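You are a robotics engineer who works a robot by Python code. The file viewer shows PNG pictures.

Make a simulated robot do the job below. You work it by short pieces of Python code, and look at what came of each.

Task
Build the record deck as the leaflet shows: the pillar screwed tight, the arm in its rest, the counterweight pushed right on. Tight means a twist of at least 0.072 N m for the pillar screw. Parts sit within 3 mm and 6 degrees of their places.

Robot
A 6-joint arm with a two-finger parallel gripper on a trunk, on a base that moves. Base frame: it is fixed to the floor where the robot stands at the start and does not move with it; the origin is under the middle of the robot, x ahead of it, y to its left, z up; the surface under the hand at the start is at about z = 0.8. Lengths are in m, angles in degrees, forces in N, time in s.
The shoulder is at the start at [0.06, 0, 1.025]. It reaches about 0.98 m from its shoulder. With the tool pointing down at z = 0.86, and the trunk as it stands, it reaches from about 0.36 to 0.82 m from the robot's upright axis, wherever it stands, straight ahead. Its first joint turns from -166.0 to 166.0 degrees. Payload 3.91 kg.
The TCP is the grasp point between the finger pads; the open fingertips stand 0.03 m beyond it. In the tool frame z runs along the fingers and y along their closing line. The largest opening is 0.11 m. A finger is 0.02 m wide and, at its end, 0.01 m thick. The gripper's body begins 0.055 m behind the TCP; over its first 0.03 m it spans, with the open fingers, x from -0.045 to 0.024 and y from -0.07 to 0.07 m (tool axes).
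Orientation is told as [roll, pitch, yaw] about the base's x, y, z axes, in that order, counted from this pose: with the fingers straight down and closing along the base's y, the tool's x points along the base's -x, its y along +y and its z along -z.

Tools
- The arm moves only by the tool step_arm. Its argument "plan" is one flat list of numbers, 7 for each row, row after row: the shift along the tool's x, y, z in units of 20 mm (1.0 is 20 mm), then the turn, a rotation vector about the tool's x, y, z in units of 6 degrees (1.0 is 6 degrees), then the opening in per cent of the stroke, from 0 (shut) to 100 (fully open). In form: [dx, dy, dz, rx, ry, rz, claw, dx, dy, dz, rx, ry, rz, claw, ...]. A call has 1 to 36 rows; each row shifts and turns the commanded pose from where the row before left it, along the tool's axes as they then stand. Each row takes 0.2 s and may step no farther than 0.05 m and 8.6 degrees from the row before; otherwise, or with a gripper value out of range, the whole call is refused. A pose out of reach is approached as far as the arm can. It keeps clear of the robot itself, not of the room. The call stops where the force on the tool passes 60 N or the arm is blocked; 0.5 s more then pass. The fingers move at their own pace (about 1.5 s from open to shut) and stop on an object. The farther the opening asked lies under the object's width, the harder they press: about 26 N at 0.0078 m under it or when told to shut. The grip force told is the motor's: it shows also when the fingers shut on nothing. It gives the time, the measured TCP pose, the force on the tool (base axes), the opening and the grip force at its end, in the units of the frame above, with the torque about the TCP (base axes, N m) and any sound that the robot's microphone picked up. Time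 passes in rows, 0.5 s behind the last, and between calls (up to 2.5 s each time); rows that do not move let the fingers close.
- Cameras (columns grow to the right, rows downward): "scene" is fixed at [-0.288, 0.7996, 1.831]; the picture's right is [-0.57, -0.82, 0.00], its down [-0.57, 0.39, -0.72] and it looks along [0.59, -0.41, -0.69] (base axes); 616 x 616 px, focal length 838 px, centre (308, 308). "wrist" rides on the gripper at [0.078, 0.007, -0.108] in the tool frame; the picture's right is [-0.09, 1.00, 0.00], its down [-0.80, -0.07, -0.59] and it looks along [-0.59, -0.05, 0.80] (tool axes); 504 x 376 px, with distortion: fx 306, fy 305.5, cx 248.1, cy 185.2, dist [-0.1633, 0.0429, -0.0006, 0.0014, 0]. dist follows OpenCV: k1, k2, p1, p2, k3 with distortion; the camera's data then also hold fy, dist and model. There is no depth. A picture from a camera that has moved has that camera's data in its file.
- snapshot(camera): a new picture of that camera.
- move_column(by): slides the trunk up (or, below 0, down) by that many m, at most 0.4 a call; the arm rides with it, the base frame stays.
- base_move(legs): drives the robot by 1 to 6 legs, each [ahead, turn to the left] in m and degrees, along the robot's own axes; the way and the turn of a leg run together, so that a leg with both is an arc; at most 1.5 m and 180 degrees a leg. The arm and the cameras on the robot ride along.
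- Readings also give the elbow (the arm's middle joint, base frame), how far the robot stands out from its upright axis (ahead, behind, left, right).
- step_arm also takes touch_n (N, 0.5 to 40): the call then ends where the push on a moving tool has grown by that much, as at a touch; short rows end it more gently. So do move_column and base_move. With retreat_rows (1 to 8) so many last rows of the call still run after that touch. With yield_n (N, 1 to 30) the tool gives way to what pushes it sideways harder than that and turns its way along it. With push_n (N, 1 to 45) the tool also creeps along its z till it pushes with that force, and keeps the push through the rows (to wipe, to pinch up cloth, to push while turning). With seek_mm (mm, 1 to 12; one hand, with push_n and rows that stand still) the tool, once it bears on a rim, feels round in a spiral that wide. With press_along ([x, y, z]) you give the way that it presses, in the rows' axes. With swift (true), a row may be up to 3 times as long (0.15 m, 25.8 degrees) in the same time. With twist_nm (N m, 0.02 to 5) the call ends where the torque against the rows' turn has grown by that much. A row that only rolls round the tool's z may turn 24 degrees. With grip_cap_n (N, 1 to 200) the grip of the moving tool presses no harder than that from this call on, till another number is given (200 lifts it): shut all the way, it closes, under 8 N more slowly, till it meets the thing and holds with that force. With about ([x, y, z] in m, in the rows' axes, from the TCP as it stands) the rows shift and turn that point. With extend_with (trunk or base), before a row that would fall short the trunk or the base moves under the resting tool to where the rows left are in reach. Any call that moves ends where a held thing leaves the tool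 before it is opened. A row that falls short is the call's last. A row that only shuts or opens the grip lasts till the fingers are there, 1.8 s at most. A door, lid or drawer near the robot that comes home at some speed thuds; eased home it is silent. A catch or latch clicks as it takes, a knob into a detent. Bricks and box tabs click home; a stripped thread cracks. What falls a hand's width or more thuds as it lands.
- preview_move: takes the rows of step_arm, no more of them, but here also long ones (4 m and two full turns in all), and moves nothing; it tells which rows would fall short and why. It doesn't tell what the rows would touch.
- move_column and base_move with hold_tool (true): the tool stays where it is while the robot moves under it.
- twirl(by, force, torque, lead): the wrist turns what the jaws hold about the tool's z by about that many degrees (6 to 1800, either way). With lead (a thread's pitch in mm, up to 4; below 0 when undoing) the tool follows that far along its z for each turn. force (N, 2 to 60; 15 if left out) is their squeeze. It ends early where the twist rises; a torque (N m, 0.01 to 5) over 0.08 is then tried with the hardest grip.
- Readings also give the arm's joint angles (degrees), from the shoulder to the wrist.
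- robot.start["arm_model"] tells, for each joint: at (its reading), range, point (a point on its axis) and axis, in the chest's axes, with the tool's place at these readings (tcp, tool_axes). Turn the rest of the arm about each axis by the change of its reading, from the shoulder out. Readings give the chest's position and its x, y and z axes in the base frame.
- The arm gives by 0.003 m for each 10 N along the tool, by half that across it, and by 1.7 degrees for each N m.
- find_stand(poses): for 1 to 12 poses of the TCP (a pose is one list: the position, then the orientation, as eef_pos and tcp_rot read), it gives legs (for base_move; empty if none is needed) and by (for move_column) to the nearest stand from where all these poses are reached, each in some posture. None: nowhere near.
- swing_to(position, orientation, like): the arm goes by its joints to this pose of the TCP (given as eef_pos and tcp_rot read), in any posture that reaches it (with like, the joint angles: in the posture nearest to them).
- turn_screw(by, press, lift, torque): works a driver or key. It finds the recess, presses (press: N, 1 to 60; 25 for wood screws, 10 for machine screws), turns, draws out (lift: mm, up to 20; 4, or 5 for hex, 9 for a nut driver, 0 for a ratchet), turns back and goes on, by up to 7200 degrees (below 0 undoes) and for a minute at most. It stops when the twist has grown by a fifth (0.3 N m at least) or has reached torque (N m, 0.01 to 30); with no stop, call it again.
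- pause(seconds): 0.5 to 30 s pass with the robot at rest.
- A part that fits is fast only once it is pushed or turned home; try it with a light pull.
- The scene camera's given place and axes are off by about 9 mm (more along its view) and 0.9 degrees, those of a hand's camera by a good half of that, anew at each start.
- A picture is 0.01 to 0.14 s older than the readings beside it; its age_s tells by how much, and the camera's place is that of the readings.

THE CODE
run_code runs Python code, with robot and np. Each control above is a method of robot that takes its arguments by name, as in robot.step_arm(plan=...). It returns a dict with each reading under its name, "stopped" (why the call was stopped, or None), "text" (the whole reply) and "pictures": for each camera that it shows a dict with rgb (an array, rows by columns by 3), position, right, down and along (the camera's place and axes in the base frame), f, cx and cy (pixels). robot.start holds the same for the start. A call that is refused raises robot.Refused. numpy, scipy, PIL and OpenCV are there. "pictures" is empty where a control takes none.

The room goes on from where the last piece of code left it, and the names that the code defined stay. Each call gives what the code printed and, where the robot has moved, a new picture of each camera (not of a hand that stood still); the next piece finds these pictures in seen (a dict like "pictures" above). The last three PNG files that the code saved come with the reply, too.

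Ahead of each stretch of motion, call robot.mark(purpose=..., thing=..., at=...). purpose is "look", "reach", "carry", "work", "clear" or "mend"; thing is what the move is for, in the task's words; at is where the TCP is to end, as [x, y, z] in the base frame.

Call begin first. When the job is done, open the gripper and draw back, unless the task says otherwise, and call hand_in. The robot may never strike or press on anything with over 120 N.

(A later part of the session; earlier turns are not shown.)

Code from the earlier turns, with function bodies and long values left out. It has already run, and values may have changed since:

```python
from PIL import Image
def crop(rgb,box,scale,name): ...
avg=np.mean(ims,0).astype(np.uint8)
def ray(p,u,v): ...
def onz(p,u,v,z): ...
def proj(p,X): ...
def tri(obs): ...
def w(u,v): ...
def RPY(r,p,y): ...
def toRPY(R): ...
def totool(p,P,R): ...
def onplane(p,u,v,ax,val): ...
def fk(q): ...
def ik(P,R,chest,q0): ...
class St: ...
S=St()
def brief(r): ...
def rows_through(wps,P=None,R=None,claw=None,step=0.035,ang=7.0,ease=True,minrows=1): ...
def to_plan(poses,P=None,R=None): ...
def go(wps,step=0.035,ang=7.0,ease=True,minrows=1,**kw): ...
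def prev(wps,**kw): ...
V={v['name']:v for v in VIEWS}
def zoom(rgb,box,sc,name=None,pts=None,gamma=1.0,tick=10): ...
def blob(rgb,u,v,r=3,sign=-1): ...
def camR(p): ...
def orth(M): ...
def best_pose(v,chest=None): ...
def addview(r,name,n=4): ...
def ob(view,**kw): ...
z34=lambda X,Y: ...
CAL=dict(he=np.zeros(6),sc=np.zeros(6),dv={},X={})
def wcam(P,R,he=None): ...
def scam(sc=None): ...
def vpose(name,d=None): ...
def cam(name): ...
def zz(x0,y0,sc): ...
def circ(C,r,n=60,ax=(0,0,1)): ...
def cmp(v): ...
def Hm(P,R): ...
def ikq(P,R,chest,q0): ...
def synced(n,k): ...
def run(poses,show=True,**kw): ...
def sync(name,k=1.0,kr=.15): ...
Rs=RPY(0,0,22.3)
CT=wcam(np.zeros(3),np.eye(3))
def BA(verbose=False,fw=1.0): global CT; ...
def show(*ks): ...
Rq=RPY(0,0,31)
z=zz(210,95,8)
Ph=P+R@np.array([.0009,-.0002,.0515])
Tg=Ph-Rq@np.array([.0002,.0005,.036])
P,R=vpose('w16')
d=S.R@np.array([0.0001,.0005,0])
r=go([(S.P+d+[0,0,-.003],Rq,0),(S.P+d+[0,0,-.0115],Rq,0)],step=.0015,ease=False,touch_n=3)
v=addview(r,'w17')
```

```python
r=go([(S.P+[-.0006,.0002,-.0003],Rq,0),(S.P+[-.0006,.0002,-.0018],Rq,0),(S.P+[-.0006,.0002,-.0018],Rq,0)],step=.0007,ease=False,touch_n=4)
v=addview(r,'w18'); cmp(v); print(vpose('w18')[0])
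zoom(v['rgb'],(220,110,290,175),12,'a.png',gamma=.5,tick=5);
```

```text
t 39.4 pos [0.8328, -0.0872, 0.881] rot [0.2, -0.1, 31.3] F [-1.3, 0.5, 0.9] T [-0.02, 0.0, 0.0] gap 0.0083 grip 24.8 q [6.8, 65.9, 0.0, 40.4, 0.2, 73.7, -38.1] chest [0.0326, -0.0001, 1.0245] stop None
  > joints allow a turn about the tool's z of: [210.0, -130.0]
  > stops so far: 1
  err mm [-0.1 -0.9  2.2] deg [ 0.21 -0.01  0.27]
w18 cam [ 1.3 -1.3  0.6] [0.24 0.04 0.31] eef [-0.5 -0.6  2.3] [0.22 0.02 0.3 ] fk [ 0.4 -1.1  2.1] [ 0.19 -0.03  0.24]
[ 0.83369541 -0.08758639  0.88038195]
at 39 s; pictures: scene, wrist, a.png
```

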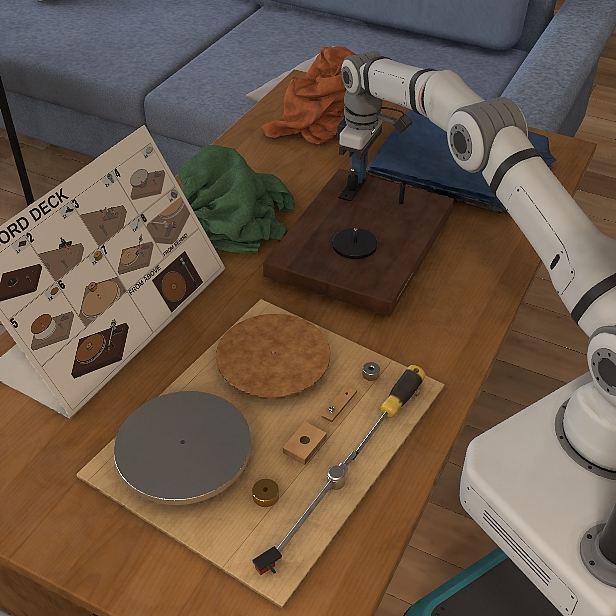

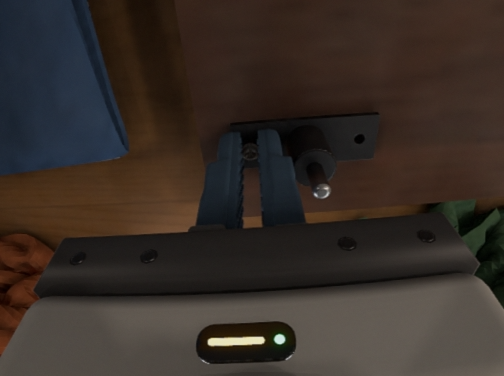

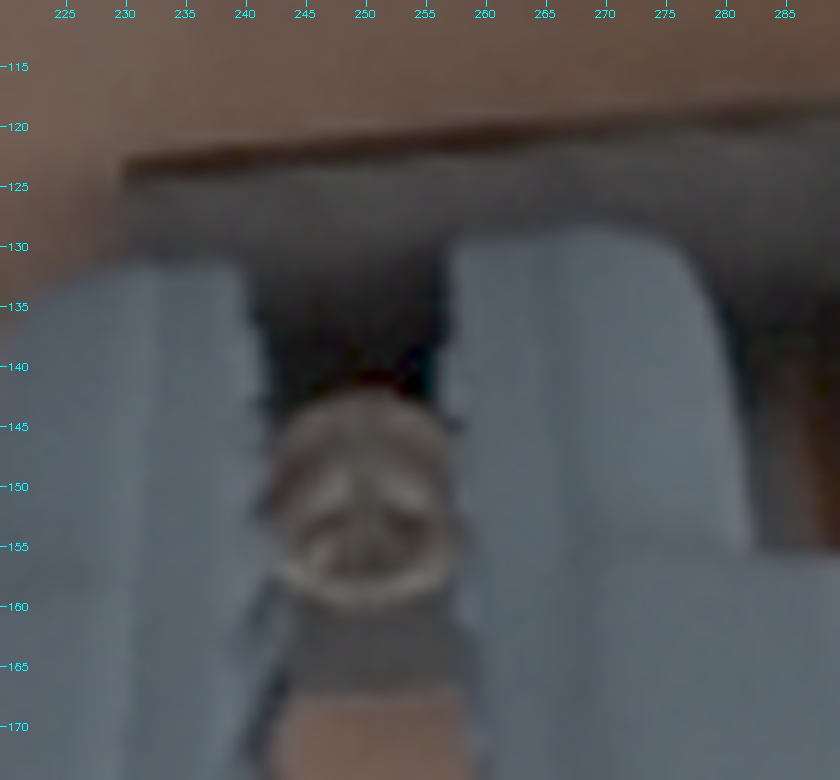

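```python
robot.mark(purpose='clear',thing='screw',at=[0.834,-0.087,0.93])
r=run([(S.P+[0,0,.001],Rq,11.5),(S.P+[0,0,.001],Rq,11.5)])
v=addview(r,'w19'); cmp(v); print(vpose('w19')[0])
zoom(v['rgb'],(220,110,290,175),12,'a.png',gamma=.5,tick=5);
```

```text
t 40.4 pos [0.833, -0.0871, 0.8807] rot [0.2, -0.1, 31.3] F [-0.8, -0.1, 0.3] T [-0.01, 0.01, 0.0] gap 0.013 grip 0.1 q [6.8, 66.0, 0.0, 40.4, 0.2, 73.7, -38.1] chest [0.0327, -0.0001, 1.0244] stop None
  > joints allow a turn about the tool's z of: [210.0, -130.0]
  > stops so far: 1
  err mm [-0.  -0.8  0.4] deg [0.21 0.04 0.27]
w19 cam [ 1.5 -1.2 -0.7] [0.24 0.05 0.31] eef [-0.3 -0.5  1. ] [0.22 0.02 0.3 ] fk [ 0.2 -1.1 -0.3] [0.2  0.07 0.24]
[ 0.83376979 -0.08750991  0.87970862]
at 40 s; pictures: scene, wrist, a.png
```

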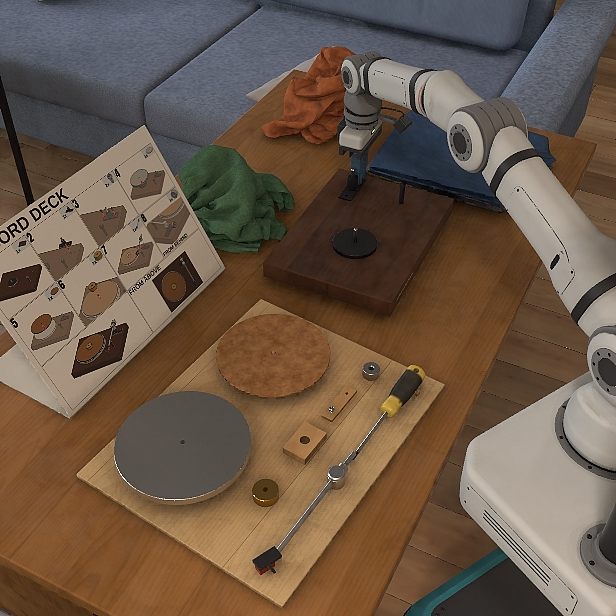

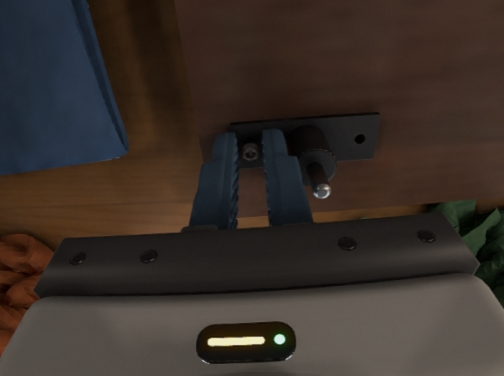

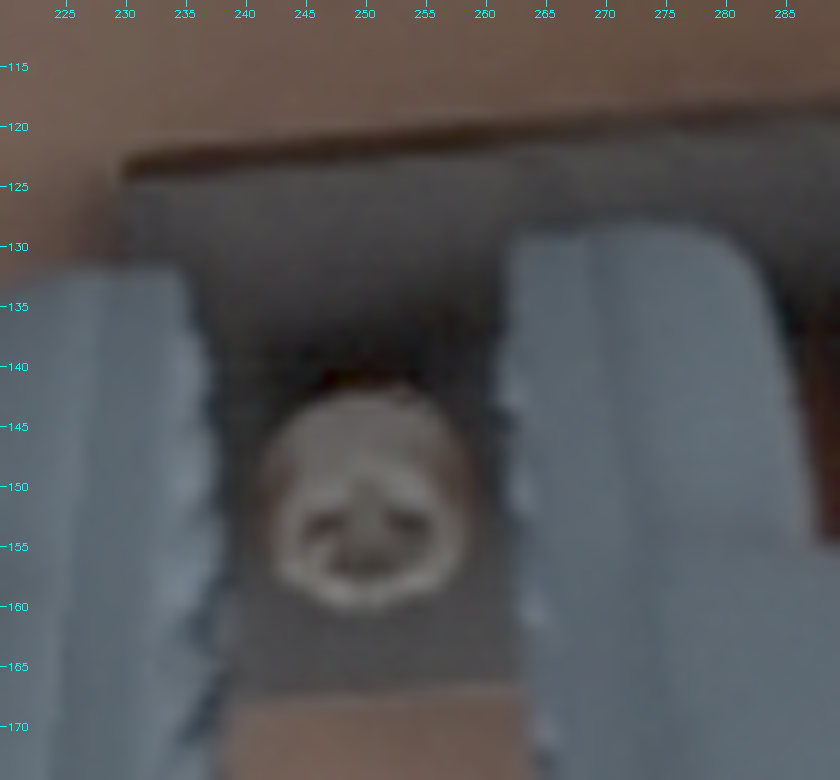

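```python
P=S.P.copy()
r=go([(P+[0,0,.045],Rq,13)],step=.02); v=addview(r,'w20'); zoom(v['rgb'],(210,80,360,170),8,'a.png',gamma=.55)
s1=CAL['X']['s1']
robot.mark(purpose='reach',thing='screw',at=[round(s1[0],3),round(s1[1],3),0.846])
r=go([([0.76,-0.02,0.965],RPY(0,0,30),14),([0.44,0.25,0.93],RPY(0,0,23.5),15),([s1[0],s1[1],0.885],Rs,15),([s1[0],s1[1],0.862],Rs,15)],step=.04)
v=addview(r,'w21'); cmp(v)
pp=proj(cam('w21'),circ(s1,.004,24))
zoom(v['rgb'],(215,105,285,170),14,'b.png',pts=pp,gamma=.6);
```

```text
t 41.8 pos [0.8339, -0.0887, 0.9258] rot [0.2, -0.1, 31.3] F [-0.2, 0.8, -0.7] T [0.0, 0.03, 0.02] gap 0.0141 grip 0.0 q [6.9, 64.2, 0.0, 37.0, 0.2, 78.9, -38.2] chest [0.0327, -0.0001, 1.0244] stop None
  > joints allow a turn about the tool's z of: [210.0, -130.0]
  > stops so far: 1
  err mm [ 0.6 -2.3  0.6] deg [0.21 0.04 0.28]
t 45.7 pos [0.3857, 0.2871, 0.8629] rot [0.1, 0.2, 22.5] F [0.1, 0.2, 0.0] T [0.0, -0.01, -0.01] gap 0.0161 grip 0.0 q [-44.2, 24.5, 0.0, 126.5, 0.4, 29.2, 21.4] chest [0.0321, -0.0002, 1.0245] stop None
  > joints allow a turn about the tool's z of: [150.0, -190.0]
  > stops so far: 1
  err mm [ 0.1 -2.1  0.8] deg [0.01 0.25 0.18]
w21 cam [ 1.3 -1.9  0.7] [-0.07  0.24  0.18] eef [-0.5 -2.3  0.9] [0.02 0.22 0.2 ] fk [ 0.8 -1.8  0.7] [0.   0.27 0.15]
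at 46 s; pictures: scene, wrist, a.png, b.png
```

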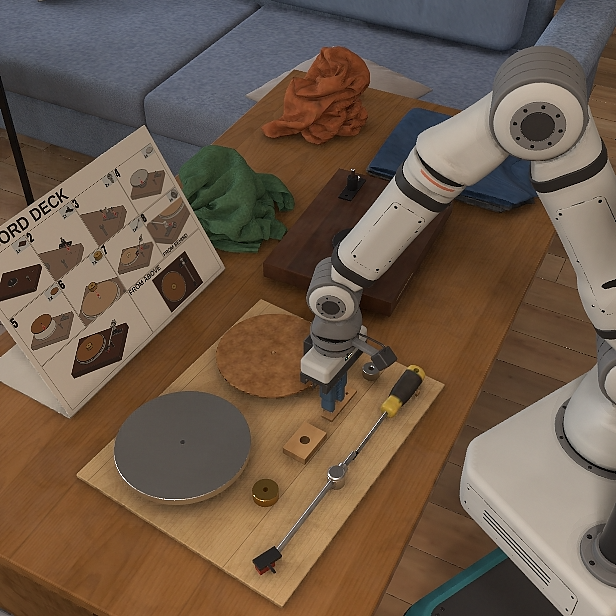

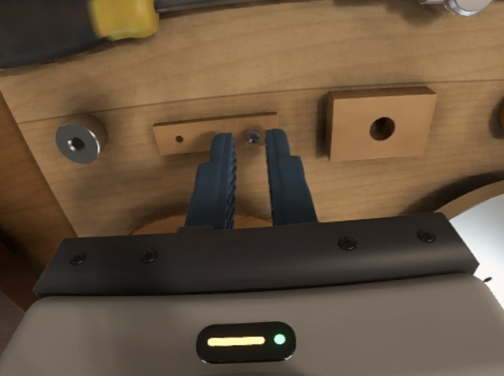

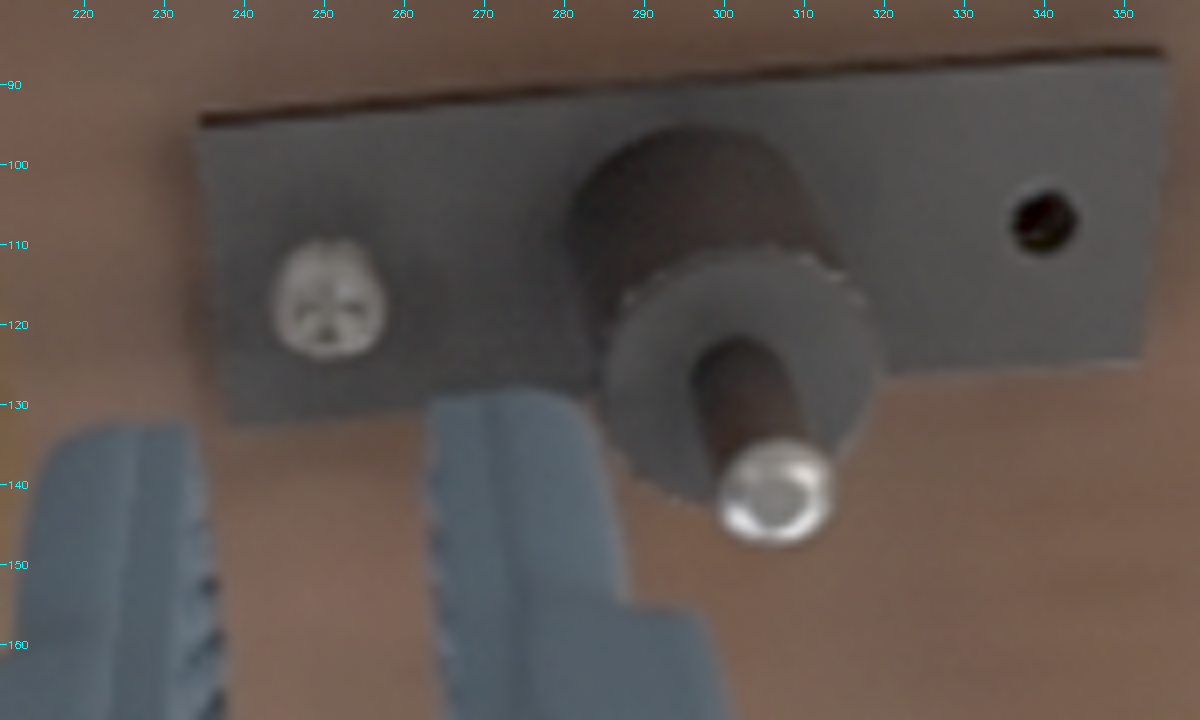

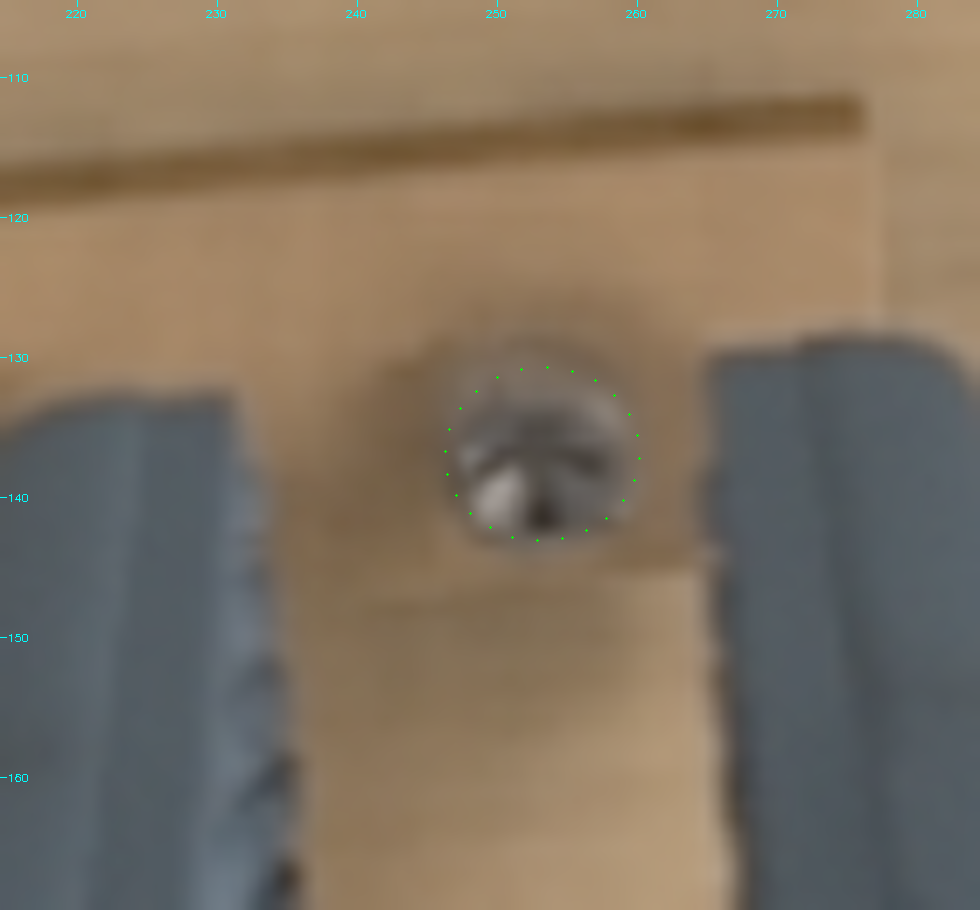

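```python
sync('w21',1.0,.3)
r=go([([s1[0],s1[1],0.8458],Rs,12.5)],step=.007)
v=addview(r,'w22'); cmp(v)
P,R=vpose('w22'); print(P,'screw in tool',R.T@(s1-P))
pts=np.vstack([circ([0,0,P[2]-.8205],.004,24)])
zoom(v['rgb'],(225,120,275,170),14,'a.png',pts=proj(CT,pts),gamma=.55);
```

```text
t 47.0 pos [0.3839, 0.2902, 0.8455] rot [-0.3, 0.0, 22.5] F [1.1, 0.6, 0.9] T [0.03, -0.01, 0.0] gap 0.0141 grip 0.0 q [-44.8, 26.8, 0.0, 126.8, -0.6, 26.5, 22.9] chest [0.0325, -0.0, 1.0244] stop None
  > joints allow a turn about the tool's z of: [150.0, -190.0]
  > stops so far: 1
  err mm [-1.5  0.6 -0.6] deg [-0.27 -0.12  0.17]
w22 cam [-2.   0.9  0.4] [-0.28 -0.15  0.15] eef [-2.3  0.8 -0.3] [-0.28 -0.11  0.2 ] fk [-0.6  0.3 -0.8] [-0.26 -0.12  0.14]
[0.38457127 0.29006161 0.84554813] screw in tool [-0.0012372  -0.00114519  0.02514378]
at 47 s; pictures: scene, wrist, a.png
```

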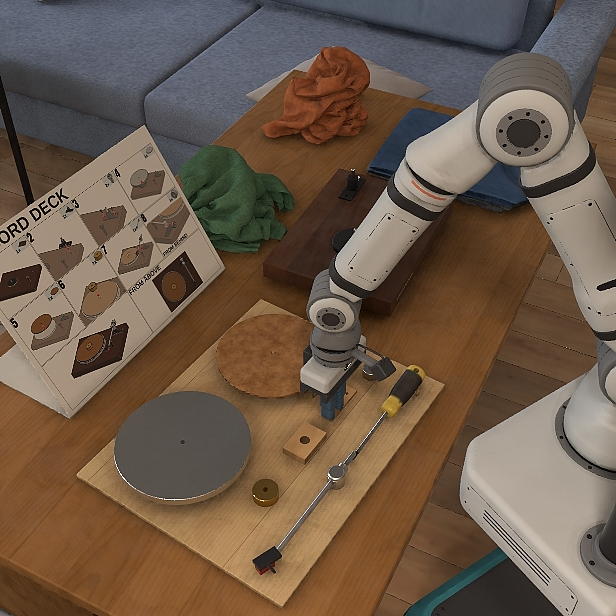

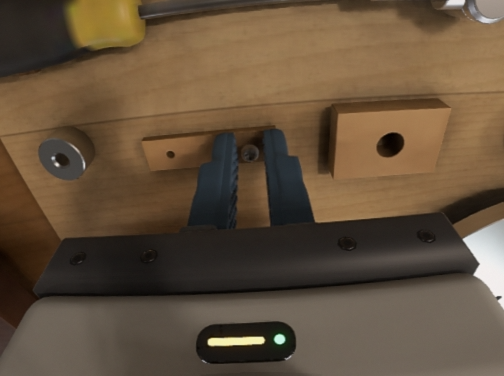

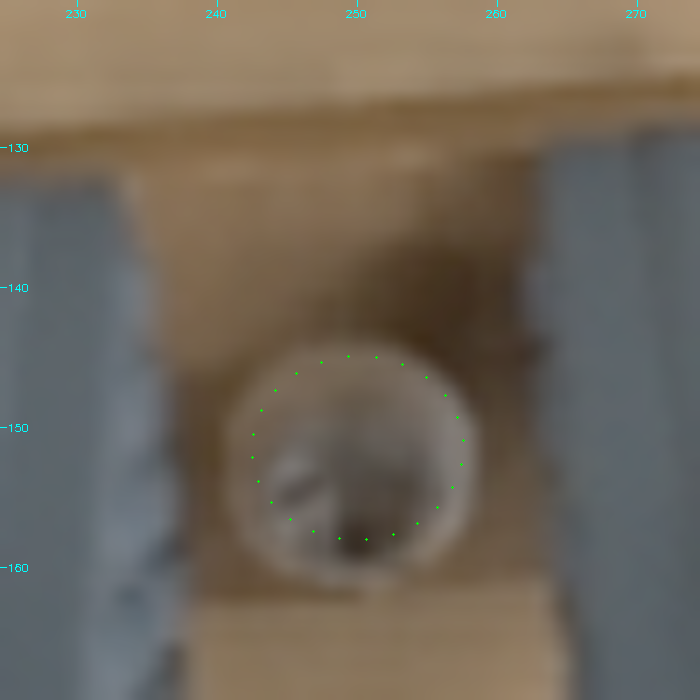

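```python
r=run([(S.P.copy(),Rs,0)])
v=addview(r,'w23'); a=zoom(v['rgb'],(225,120,275,170),12,gamma=.55); zg=(vpose('w23')[0][2]+vpose('w22')[0][2])/2; print(zg)
if 0.0075<r['finger_gap']<0.0095:
    sync('w22',.6,.15)
    HR=CAL['X']['HR']+np.array([-.0004,.0005,0])
    robot.mark(purpose='carry',thing='screw',at=[round(HR[0],3),round(HR[1],3),0.881])
    Tg=HR-Rq@np.array([-.0012,0,0])
    poses=rows_through([(S.P+[0,0,.02],Rs,0)],step=.01,ease=False)
    poses+=rows_through([([0.43,0.255,0.925],RPY(0,0,23),0),([0.74,0.0,0.955],RPY(0,0,30),0),([Tg[0],Tg[1],0.935],Rq,0),([Tg[0],Tg[1],0.90],Rq,0)],P=poses[-1][0],step=.035)
    r=run(poses)
    v=addview(r,'w24'); cmp(v)
    Image.fromarray(np.hstack([a,zoom(v['rgb'],(225,120,275,170),12,gamma=.5,tick=5)])).save('a.png')
    zoom(v['rgb'],(130,95,280,185),8,'b.png',gamma=.55)
```

```text
t 47.6 pos [0.384, 0.2902, 0.8454] rot [-0.3, 0.0, 22.5] F [0.1, -0.4, 0.5] T [-0.01, -0.02, 0.02] gap 0.0081 grip 25.9 q [-44.8, 26.8, 0.0, 126.8, -0.6, 26.5, 22.9] chest [0.0325, -0.0001, 1.0245] stop None
  > mean force: [0.09, 0.05, 0.51]
  > joints allow a turn about the tool's z of: [150.0, -190.0]
  > stops so far: 1
  err mm [-1.4  0.5 -0.6] deg [-0.27 -0.12  0.17]
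0.8455296606524415
t 52.3 pos [0.8001, -0.0361, 0.8982] rot [0.1, 0.0, 30.9] F [0.0, -0.2, -0.2] T [-0.04, 0.02, 0.0] gap 0.008 grip 25.8 q [3.0, 56.6, 0.0, 56.4, 0.1, 67.0, -34.0] chest [0.0327, -0.0, 1.0245] stop None
  > joints allow a turn about the tool's z of: [200.0, -130.0]
  > stops so far: 1
  err mm [-0.8 -0.7 -1.7] deg [ 0.09  0.02 -0.07]
w24 cam [-0.1 -0.5 -0.5] [ 0.09  0.   -0.07] eef [-1.7 -0.4 -1.8] [ 0.09  0.05 -0.1 ] fk [ 0.1 -1.  -1.5] [ 0.09 -0.01 -0.04]
at 52 s; pictures: scene, wrist, a.png, b.png
```

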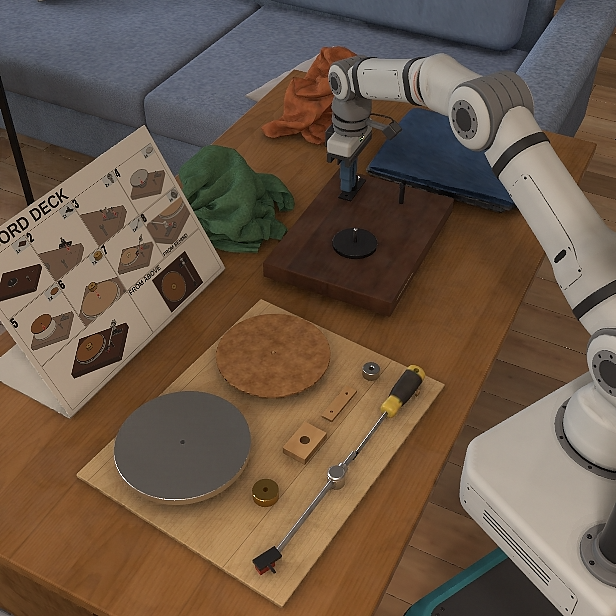

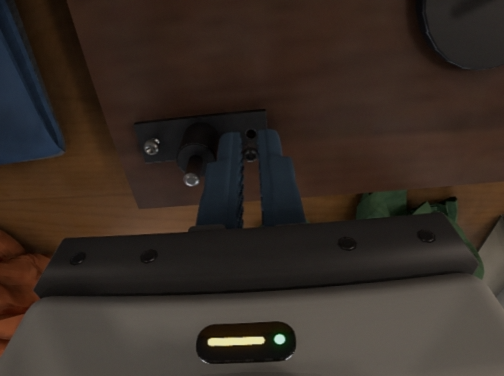

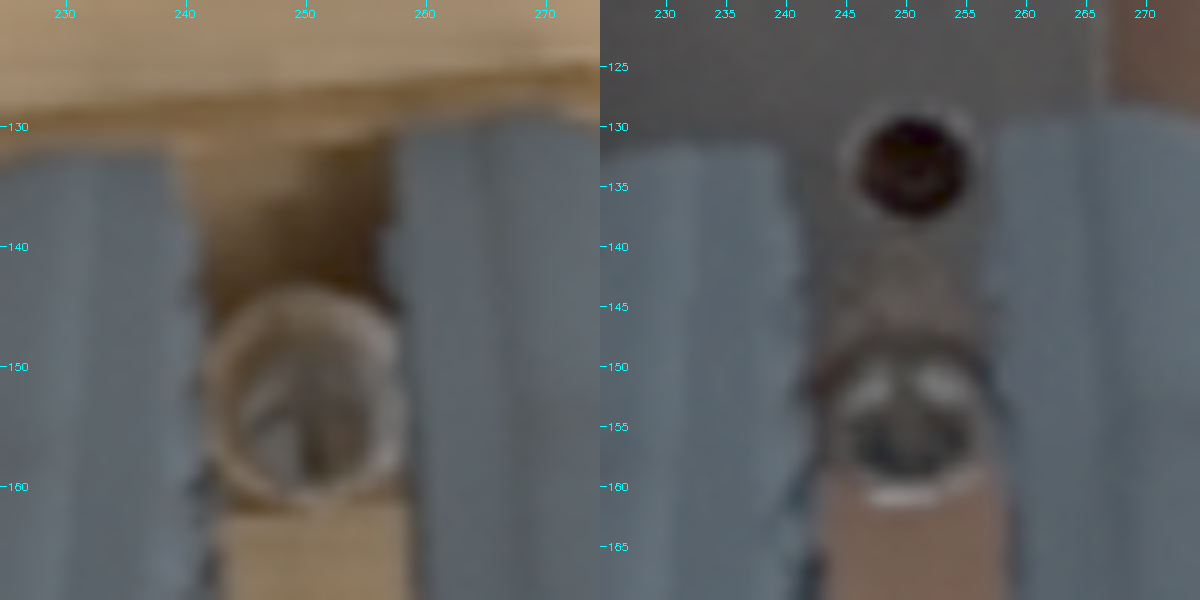

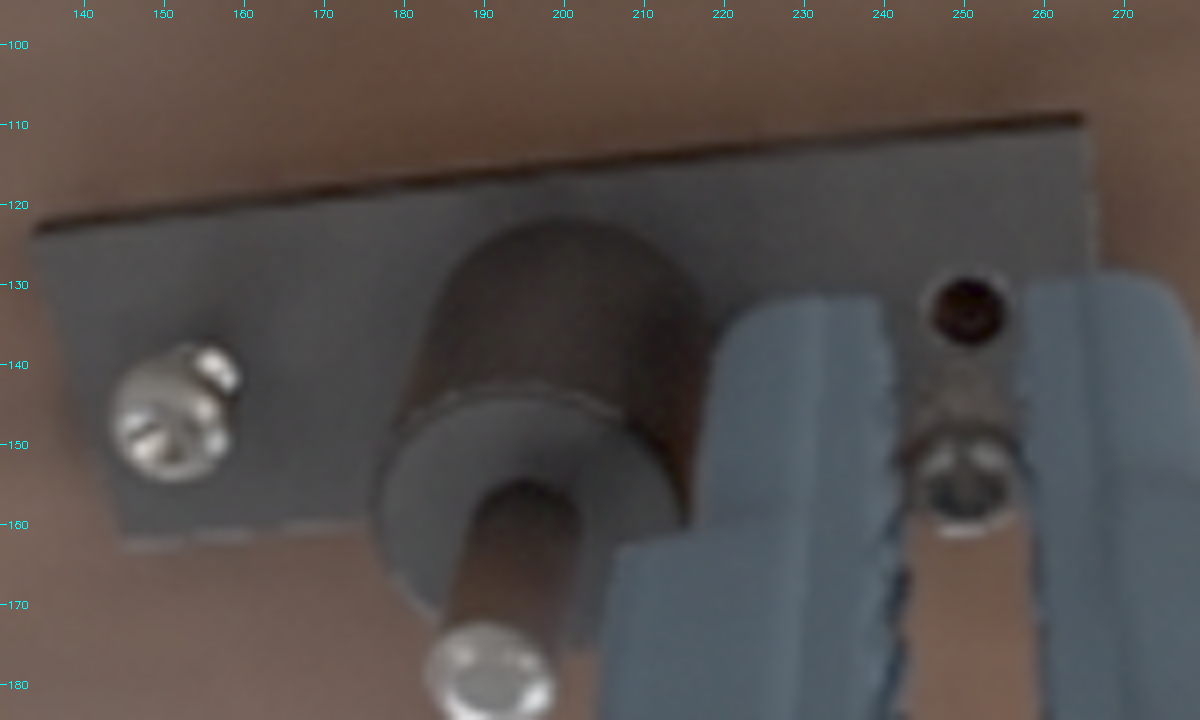

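```python
P,R=vpose('w24'); ht=onplane(CT,250.4,132.9,2,P[2]-.8488); print(ht)
hd=onplane(CT,249.9,154.3,2,.025); tp=onplane(CT,249.7,140.3,2,.0367); print(hd,tp)
tipT=np.array([(hd[0]+tp[0]-.0019)/2,(hd[1]+tp[1])/2,.0367]); print(tipT)
Ph2=P+R@ht; print(Ph2)
sync('w24',1.0,.15)
Tg=Ph2-Rq@tipT
r=go([(Tg+[0,0,.004],Rq,0)],step=.004)
v=addview(r,'w25'); cmp(v)
P,R=vpose('w25'); print(R.T@(Ph2-P))
zoom(v['rgb'],(235,122,265,166),20,'a.png',gamma=.45,tick=5,pts=proj(cam('w25'),circ(Ph2,.003,24)));
```

```text
[-0.0015  0.0004  0.0499]
[-0.0016 -0.0002  0.025 ] [ 0.0006 -0.      0.0367]
[-0.00145 -0.0001   0.0367 ]
[ 0.8022665  -0.03517045  0.84883628]
t 53.5 pos [0.8002, -0.0369, 0.8904] rot [0.1, 0.0, 30.9] F [0.2, -1.0, 0.5] T [0.03, 0.01, 0.02] gap 0.008 grip 25.7 q [2.9, 57.1, 0.0, 56.8, 0.1, 66.2, -33.9] chest [0.0326, -0.0001, 1.0244] stop None
  > joints allow a turn about the tool's z of: [200.0, -130.0]
  > stops so far: 1
  err mm [-0.2 -0.4  0.5] deg [ 0.09  0.07 -0.07]
w25 cam [ 0.5 -0.3  2.2] [ 0.13 -0.07 -0.1 ] eef [-0.8 -1.1  0.9] [ 0.09  0.05 -0.1 ] fk [0.3 0.2 0.2] [ 0.1   0.09 -0.04]
[-0.00161798  0.00013586  0.04178295]
at 54 s; pictures: scene, wrist, a.png
```

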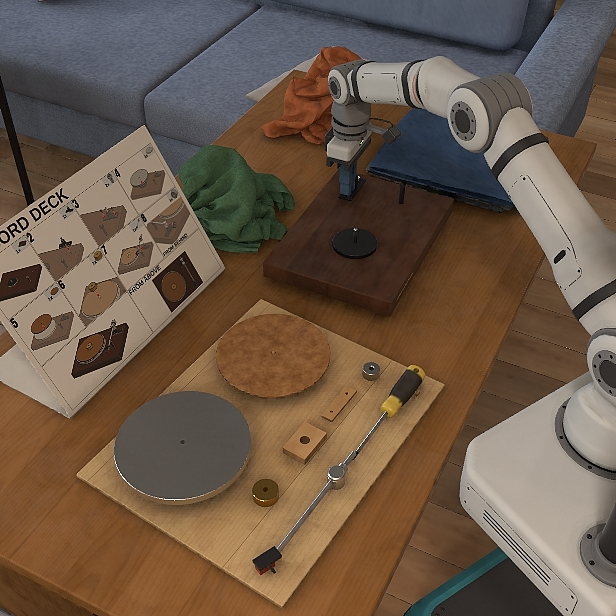

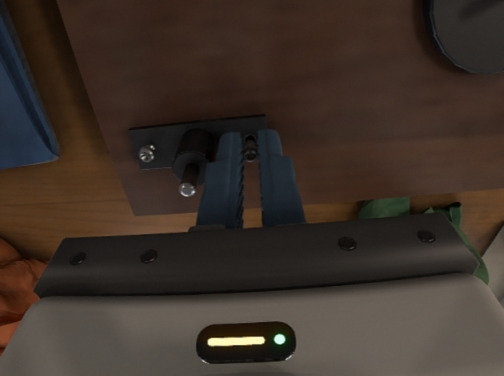

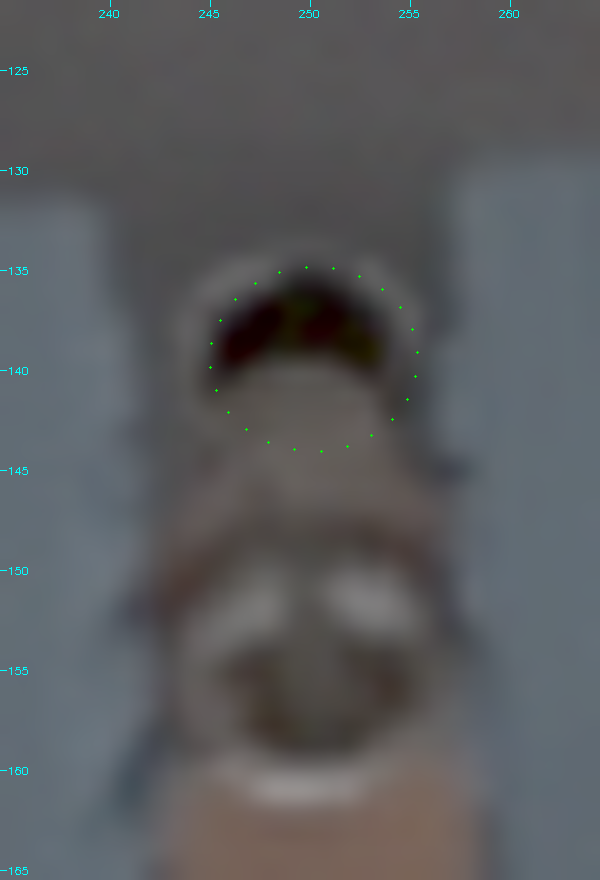

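```python
d=S.R@np.array([-0.0002,0,0])
r=go([(S.P+d+[0,0,-.003],Rq,0),(S.P+d+[0,0,-.0115],Rq,0)],step=.0015,ease=False,touch_n=4)
v=addview(r,'w26'); cmp(v); print(vpose('w26')[0])
zoom(v['rgb'],(220,110,290,175),12,'a.png',gamma=.5,tick=5);
```

```text
t 55.8 pos [0.8008, -0.0359, 0.8805] rot [0.0, -0.1, 30.9] F [1.7, -1.6, 0.6] T [-0.03, -0.07, -0.03] gap 0.008 grip 25.9 q [2.9, 57.6, 0.0, 57.3, 0.0, 65.0, -33.8] chest [0.0328, -0.0002, 1.0244] stop stopped in row 8: the force on the tool changed by as much as was asked; the commanded pose now lies on the row's line, as far along as the tool got
  > joints allow a turn about the tool's z of: [200.0, -130.0]
  > stops so far: 1
  > stopped in row 8: the force on the tool changed by as much as was asked; the commanded pose now lies on the row's line, as far along as the tool got
  err mm [ 0.1 -0.2  2.4] deg [ 0.02 -0.1  -0.1 ]
w26 cam [0.8 0.  0.4] [ 0.04 -0.08 -0.11] eef [-0.3 -0.2  0. ] [ 0.05 -0.09 -0.1 ] fk [ 0.6 -0.3 -0. ] [-0.   -0.11 -0.1 ]
[ 0.80148931 -0.0358721   0.88061167]
at 56 s; pictures: scene, wrist, a.png
```

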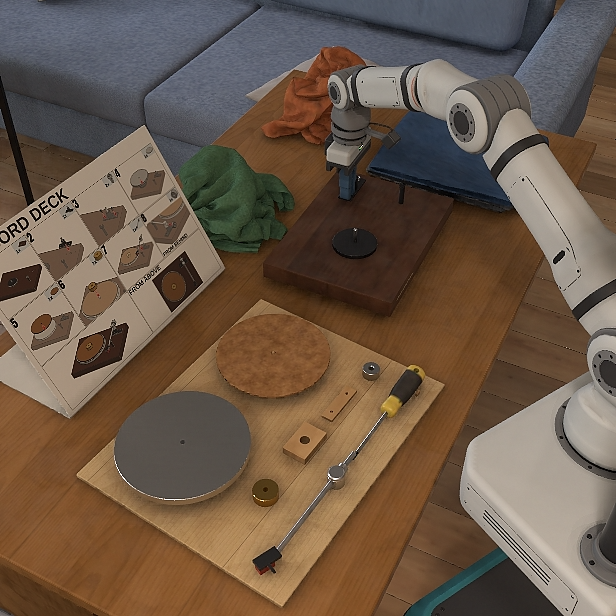

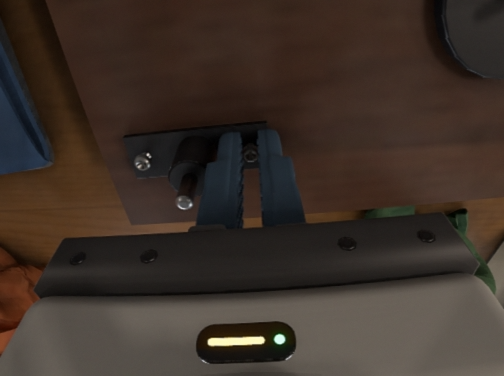

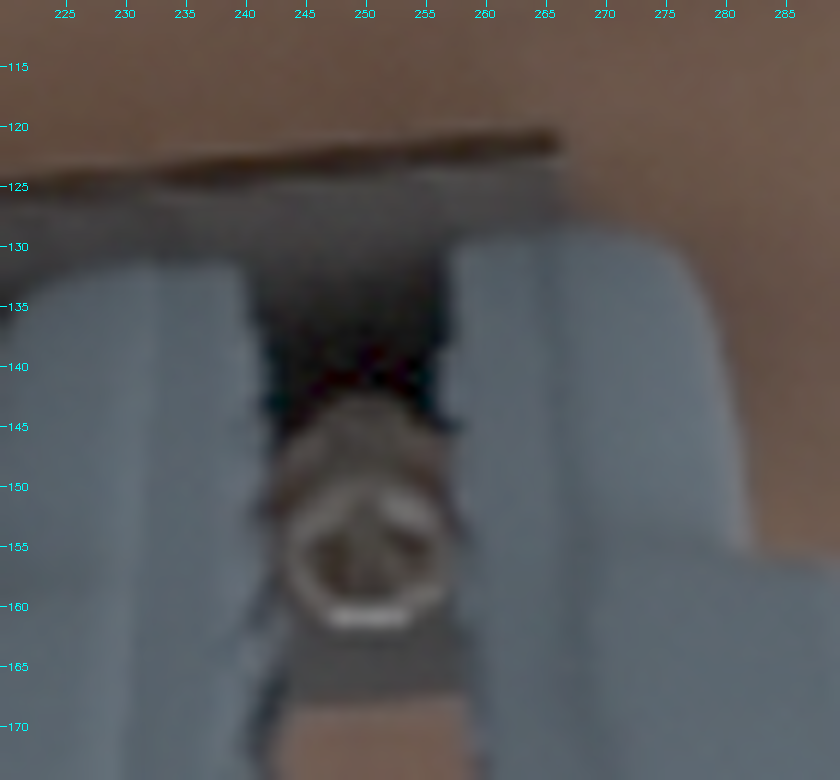

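```python
robot.mark(purpose='clear',thing='screw',at=[0.801,-0.036,0.93])
P=S.P.copy()
r=run([(P,Rq,11.5),(P,Rq,11.5)]+rows_through([(P+[0,0,.048],Rq,13)],claw=11.5,step=.02))
v=addview(r,'w27'); zoom(v['rgb'],(130,80,280,170),8,'a.png',gamma=.55)
a=zoom(V['w1']['rgb'],(190,15,450,85),5,gamma=.7); b=zoom(V['w2']['rgb'],(20,0,280,75),5,gamma=.7); c=zoom(V['w11']['rgb'],(20,0,280,60),5,gamma=.7)
Image.fromarray(np.vstack([a,b,c])).save('b.png')
zoom(avg,(320,355,440,495),8,'c.png',gamma=.7);
```

```text
t 58.1 pos [0.8017, -0.0373, 0.9293] rot [0.0, -0.1, 31.0] F [-1.3, 0.2, 0.5] T [0.02, -0.02, -0.01] gap 0.0141 grip 0.1 q [3.0, 54.8, 0.0, 55.1, 0.0, 69.9, -33.9] chest [0.0326, -0.0001, 1.0244] stop None
  > joints allow a turn about the tool's z of: [200.0, -130.0]
  > stops so far: 1
  err mm [ 0.6 -1.5  0.6] deg [ 0.02 -0.15 -0.05]
at 58 s; pictures: scene, wrist, a.png, b.png, c.png
```

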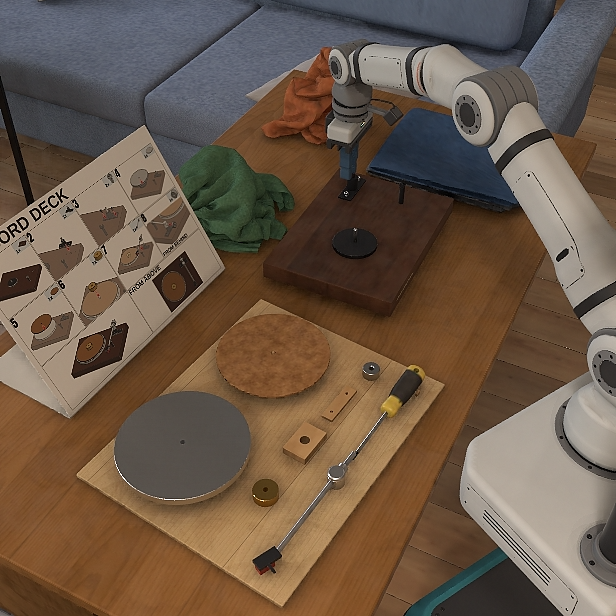

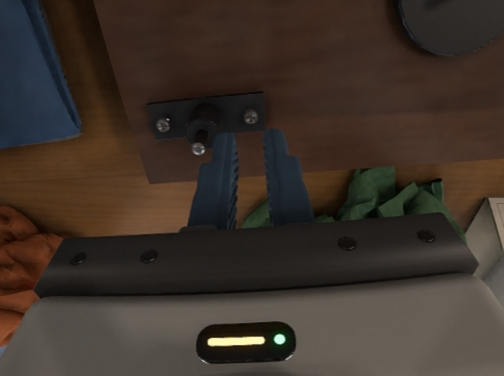

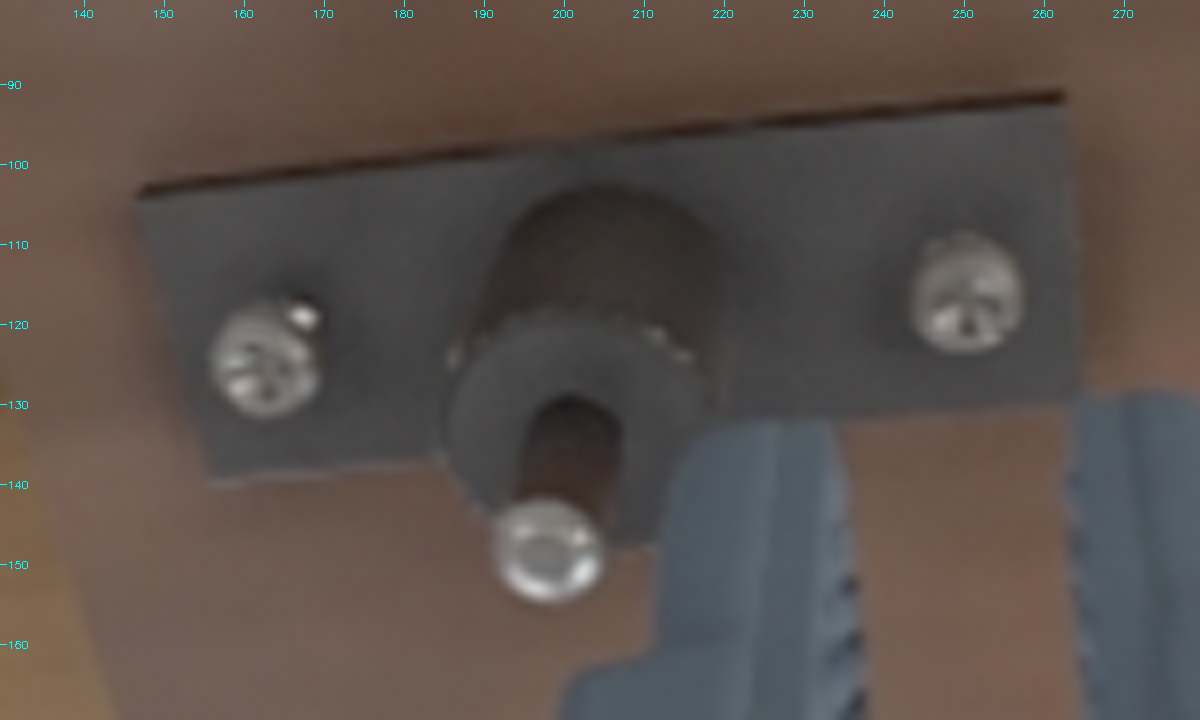

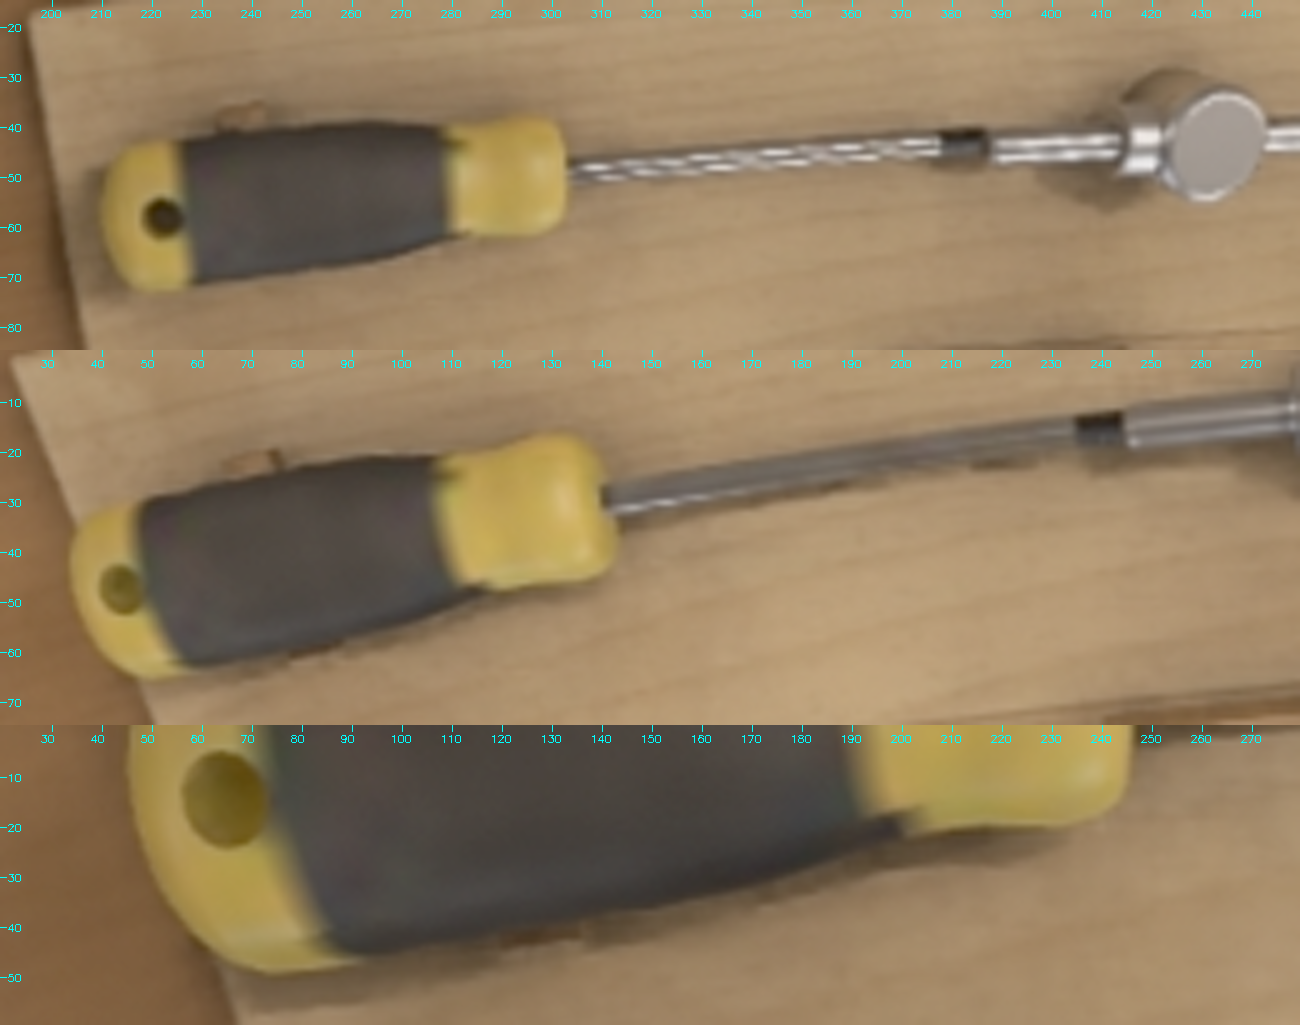

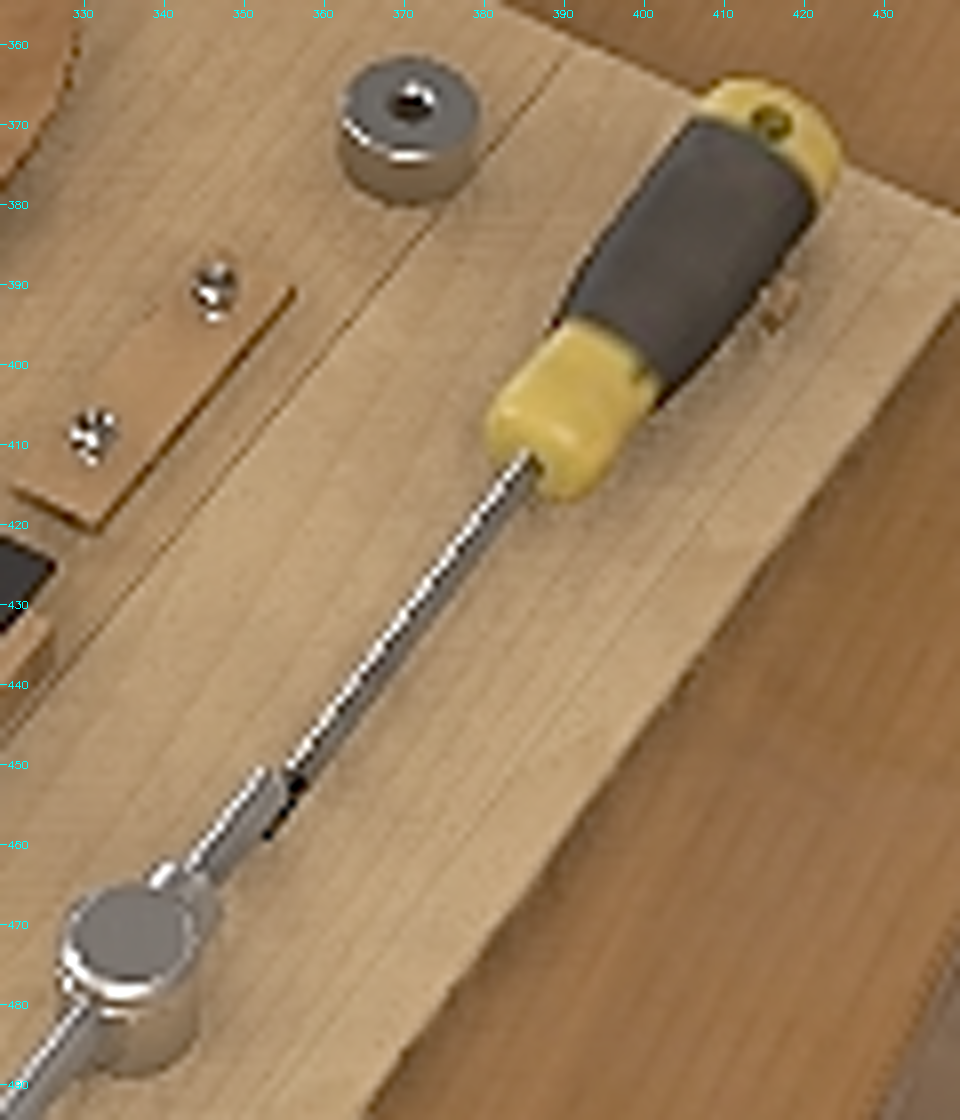

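```python
ob('w1',dj=(303.1,49.3),db=(377.9,43.1),stub=(387.7,44.3)); ob('w2',dj=(140.1,29.5),db=(234.7,15.7),stub=(244.7,15.3)); ob('scene',dj=(385.75,412.25),db=(356.9,451.6),stub=(353.75,451.6))
ob('w11',dh=(64.6,14.4)); ob('w1',dh=(222,57.9)); ob('w2',dh=(43.5,47.2)); ob('scene',dh=(415.9,369.8))
z=zz(130,80,8); ob('w27',S1=z(265,370),S2=z(967,306),ptop=z(548,555))
z=zz(210,80,8); ob('w20',S1=z(328,309),ptop=z(772,497))
z=zz(130,95,8); ob('w24',S1=z(167,434),ptop=z(489,684))
z=zz(160,70,6); ob('w10',ptop=z(537,421))
z=zz(210,95,8); ob('w15',ptop=z(819,555))
z=zz(220,110,12); ob('w26',S2=z(365,550)); ob('w19',S1=z(364,524))
BA(); show('dj','db','stub','dh','hub','S1','S2','ptop','H0','HL','HR','st2b','tr2','mat','plat')
X=CAL['X']; ax=X['db']-X['dj']; ax/=np.linalg.norm(ax); print('axis',ax,np.degrees(np.arctan2(ax[1],ax[0])),np.degrees(np.arcsin(ax[2])))
def on_line(c,uv,p0,a):
    o,d=ray(c,*uv); A=np.array([a,-d]).T; t=np.linalg.lstsq(A,o-p0,rcond=None)[0]; return t[0],np.linalg.norm(p0+t[0]*a-o-t[1]*d)
print('tip',on_line(scam(),(352.75,459.25),X['dj'],ax)); print('rear',on_line(cam('w1'),(209.7,58.1),X['dj'],ax),on_line(cam('w2'),(33.5,48),X['dj'],ax))
print('stub',(X['stub']-X['dj'])@ax, X['stub']-(X['dj']+((X['stub']-X['dj'])@ax)*ax))
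for uv in [(226,42.3),(228,71.2),(250,39.5),(252,68.8),(265,38.7),(267,66),(282,39.5),(284,61.2),(295,38),(296,61.5)]: print(uv,np.round(on_line(cam('w1'),uv,X['dj'],ax),4))
print('chock',tri([(cam('w1'),238,37.5),(cam('w2'),71,21.5),(scam(),417,392.5)]))
```

```text
cost 52.0 n 193 he [ 2.6 -2.5 -8.1] [-0.34  0.16  0.18] sd [0.4 0.2 1.1] [0.07 0.09 0.06] sc [ -8.  -15.2 -10.3] [-0.27 -0.67  1.04] fg [0.0096 0.0011 0.0302]
{'fing': 0.48, 'scene': {'sub': array([0.5, 1. ])}, 'base': {'pl3': array([-0. , -1.5])}}
dj [0.3323 0.2242 0.8227]
db [0.2995 0.3037 0.8182]
stub [0.2962 0.3117 0.8265]
dh [0.3632 0.1414 0.8401]
hub [0.2776 0.3575 0.834 ]
S1 [ 0.8346 -0.087   0.8549]
S2 [ 0.8028 -0.0354  0.8571]
ptop [ 0.8192 -0.061   0.8919]
H0 [ 0.8185 -0.0615  0.8442]
HL [ 0.8343 -0.0874  0.8439]
HR [ 0.8032 -0.0356  0.8443]
st2b [0.3715 0.2992 0.8081]
tr2 [0.3355 0.1023 0.8074]
mat [0.5297 0.3056 0.832 ]
plat [0.4421 0.5167 0.8405]
axis [-0.38136592  0.92296011 -0.05200645] 112.45035030740242 -2.9810947590228496
tip (np.float64(0.10095568406079018), np.float64(0.002597868196844483))
rear (np.float64(-0.10324758426260433), np.float64(0.0016221392566985256)) (np.float64(-0.10755786061059433), np.float64(0.0031940407492265133))
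stub 0.09435210411012397 [-0.00015415  0.00043024  0.00876575]
(226, 42.3) [-0.0832  0.0159]
(228, 71.2) [-0.0851  0.015 ]
(250, 39.5) [-0.0571  0.0158]
(252, 68.8) [-0.0583  0.0156]
(265, 38.7) [-0.0408  0.0148]
(267, 66) [-0.0414  0.0144]
(282, 39.5) [-0.0224  0.0121]
(284, 61.2) [-0.0221  0.0112]
(295, 38) [-0.0081  0.0123]
(296, 61.5) [-0.0088  0.0129]
chock (array([0.3429, 0.1528, 0.8116]), [0.0004, 0.0007, 0.0003])
at 58 s; pictures: none, as the robot has not moved
```

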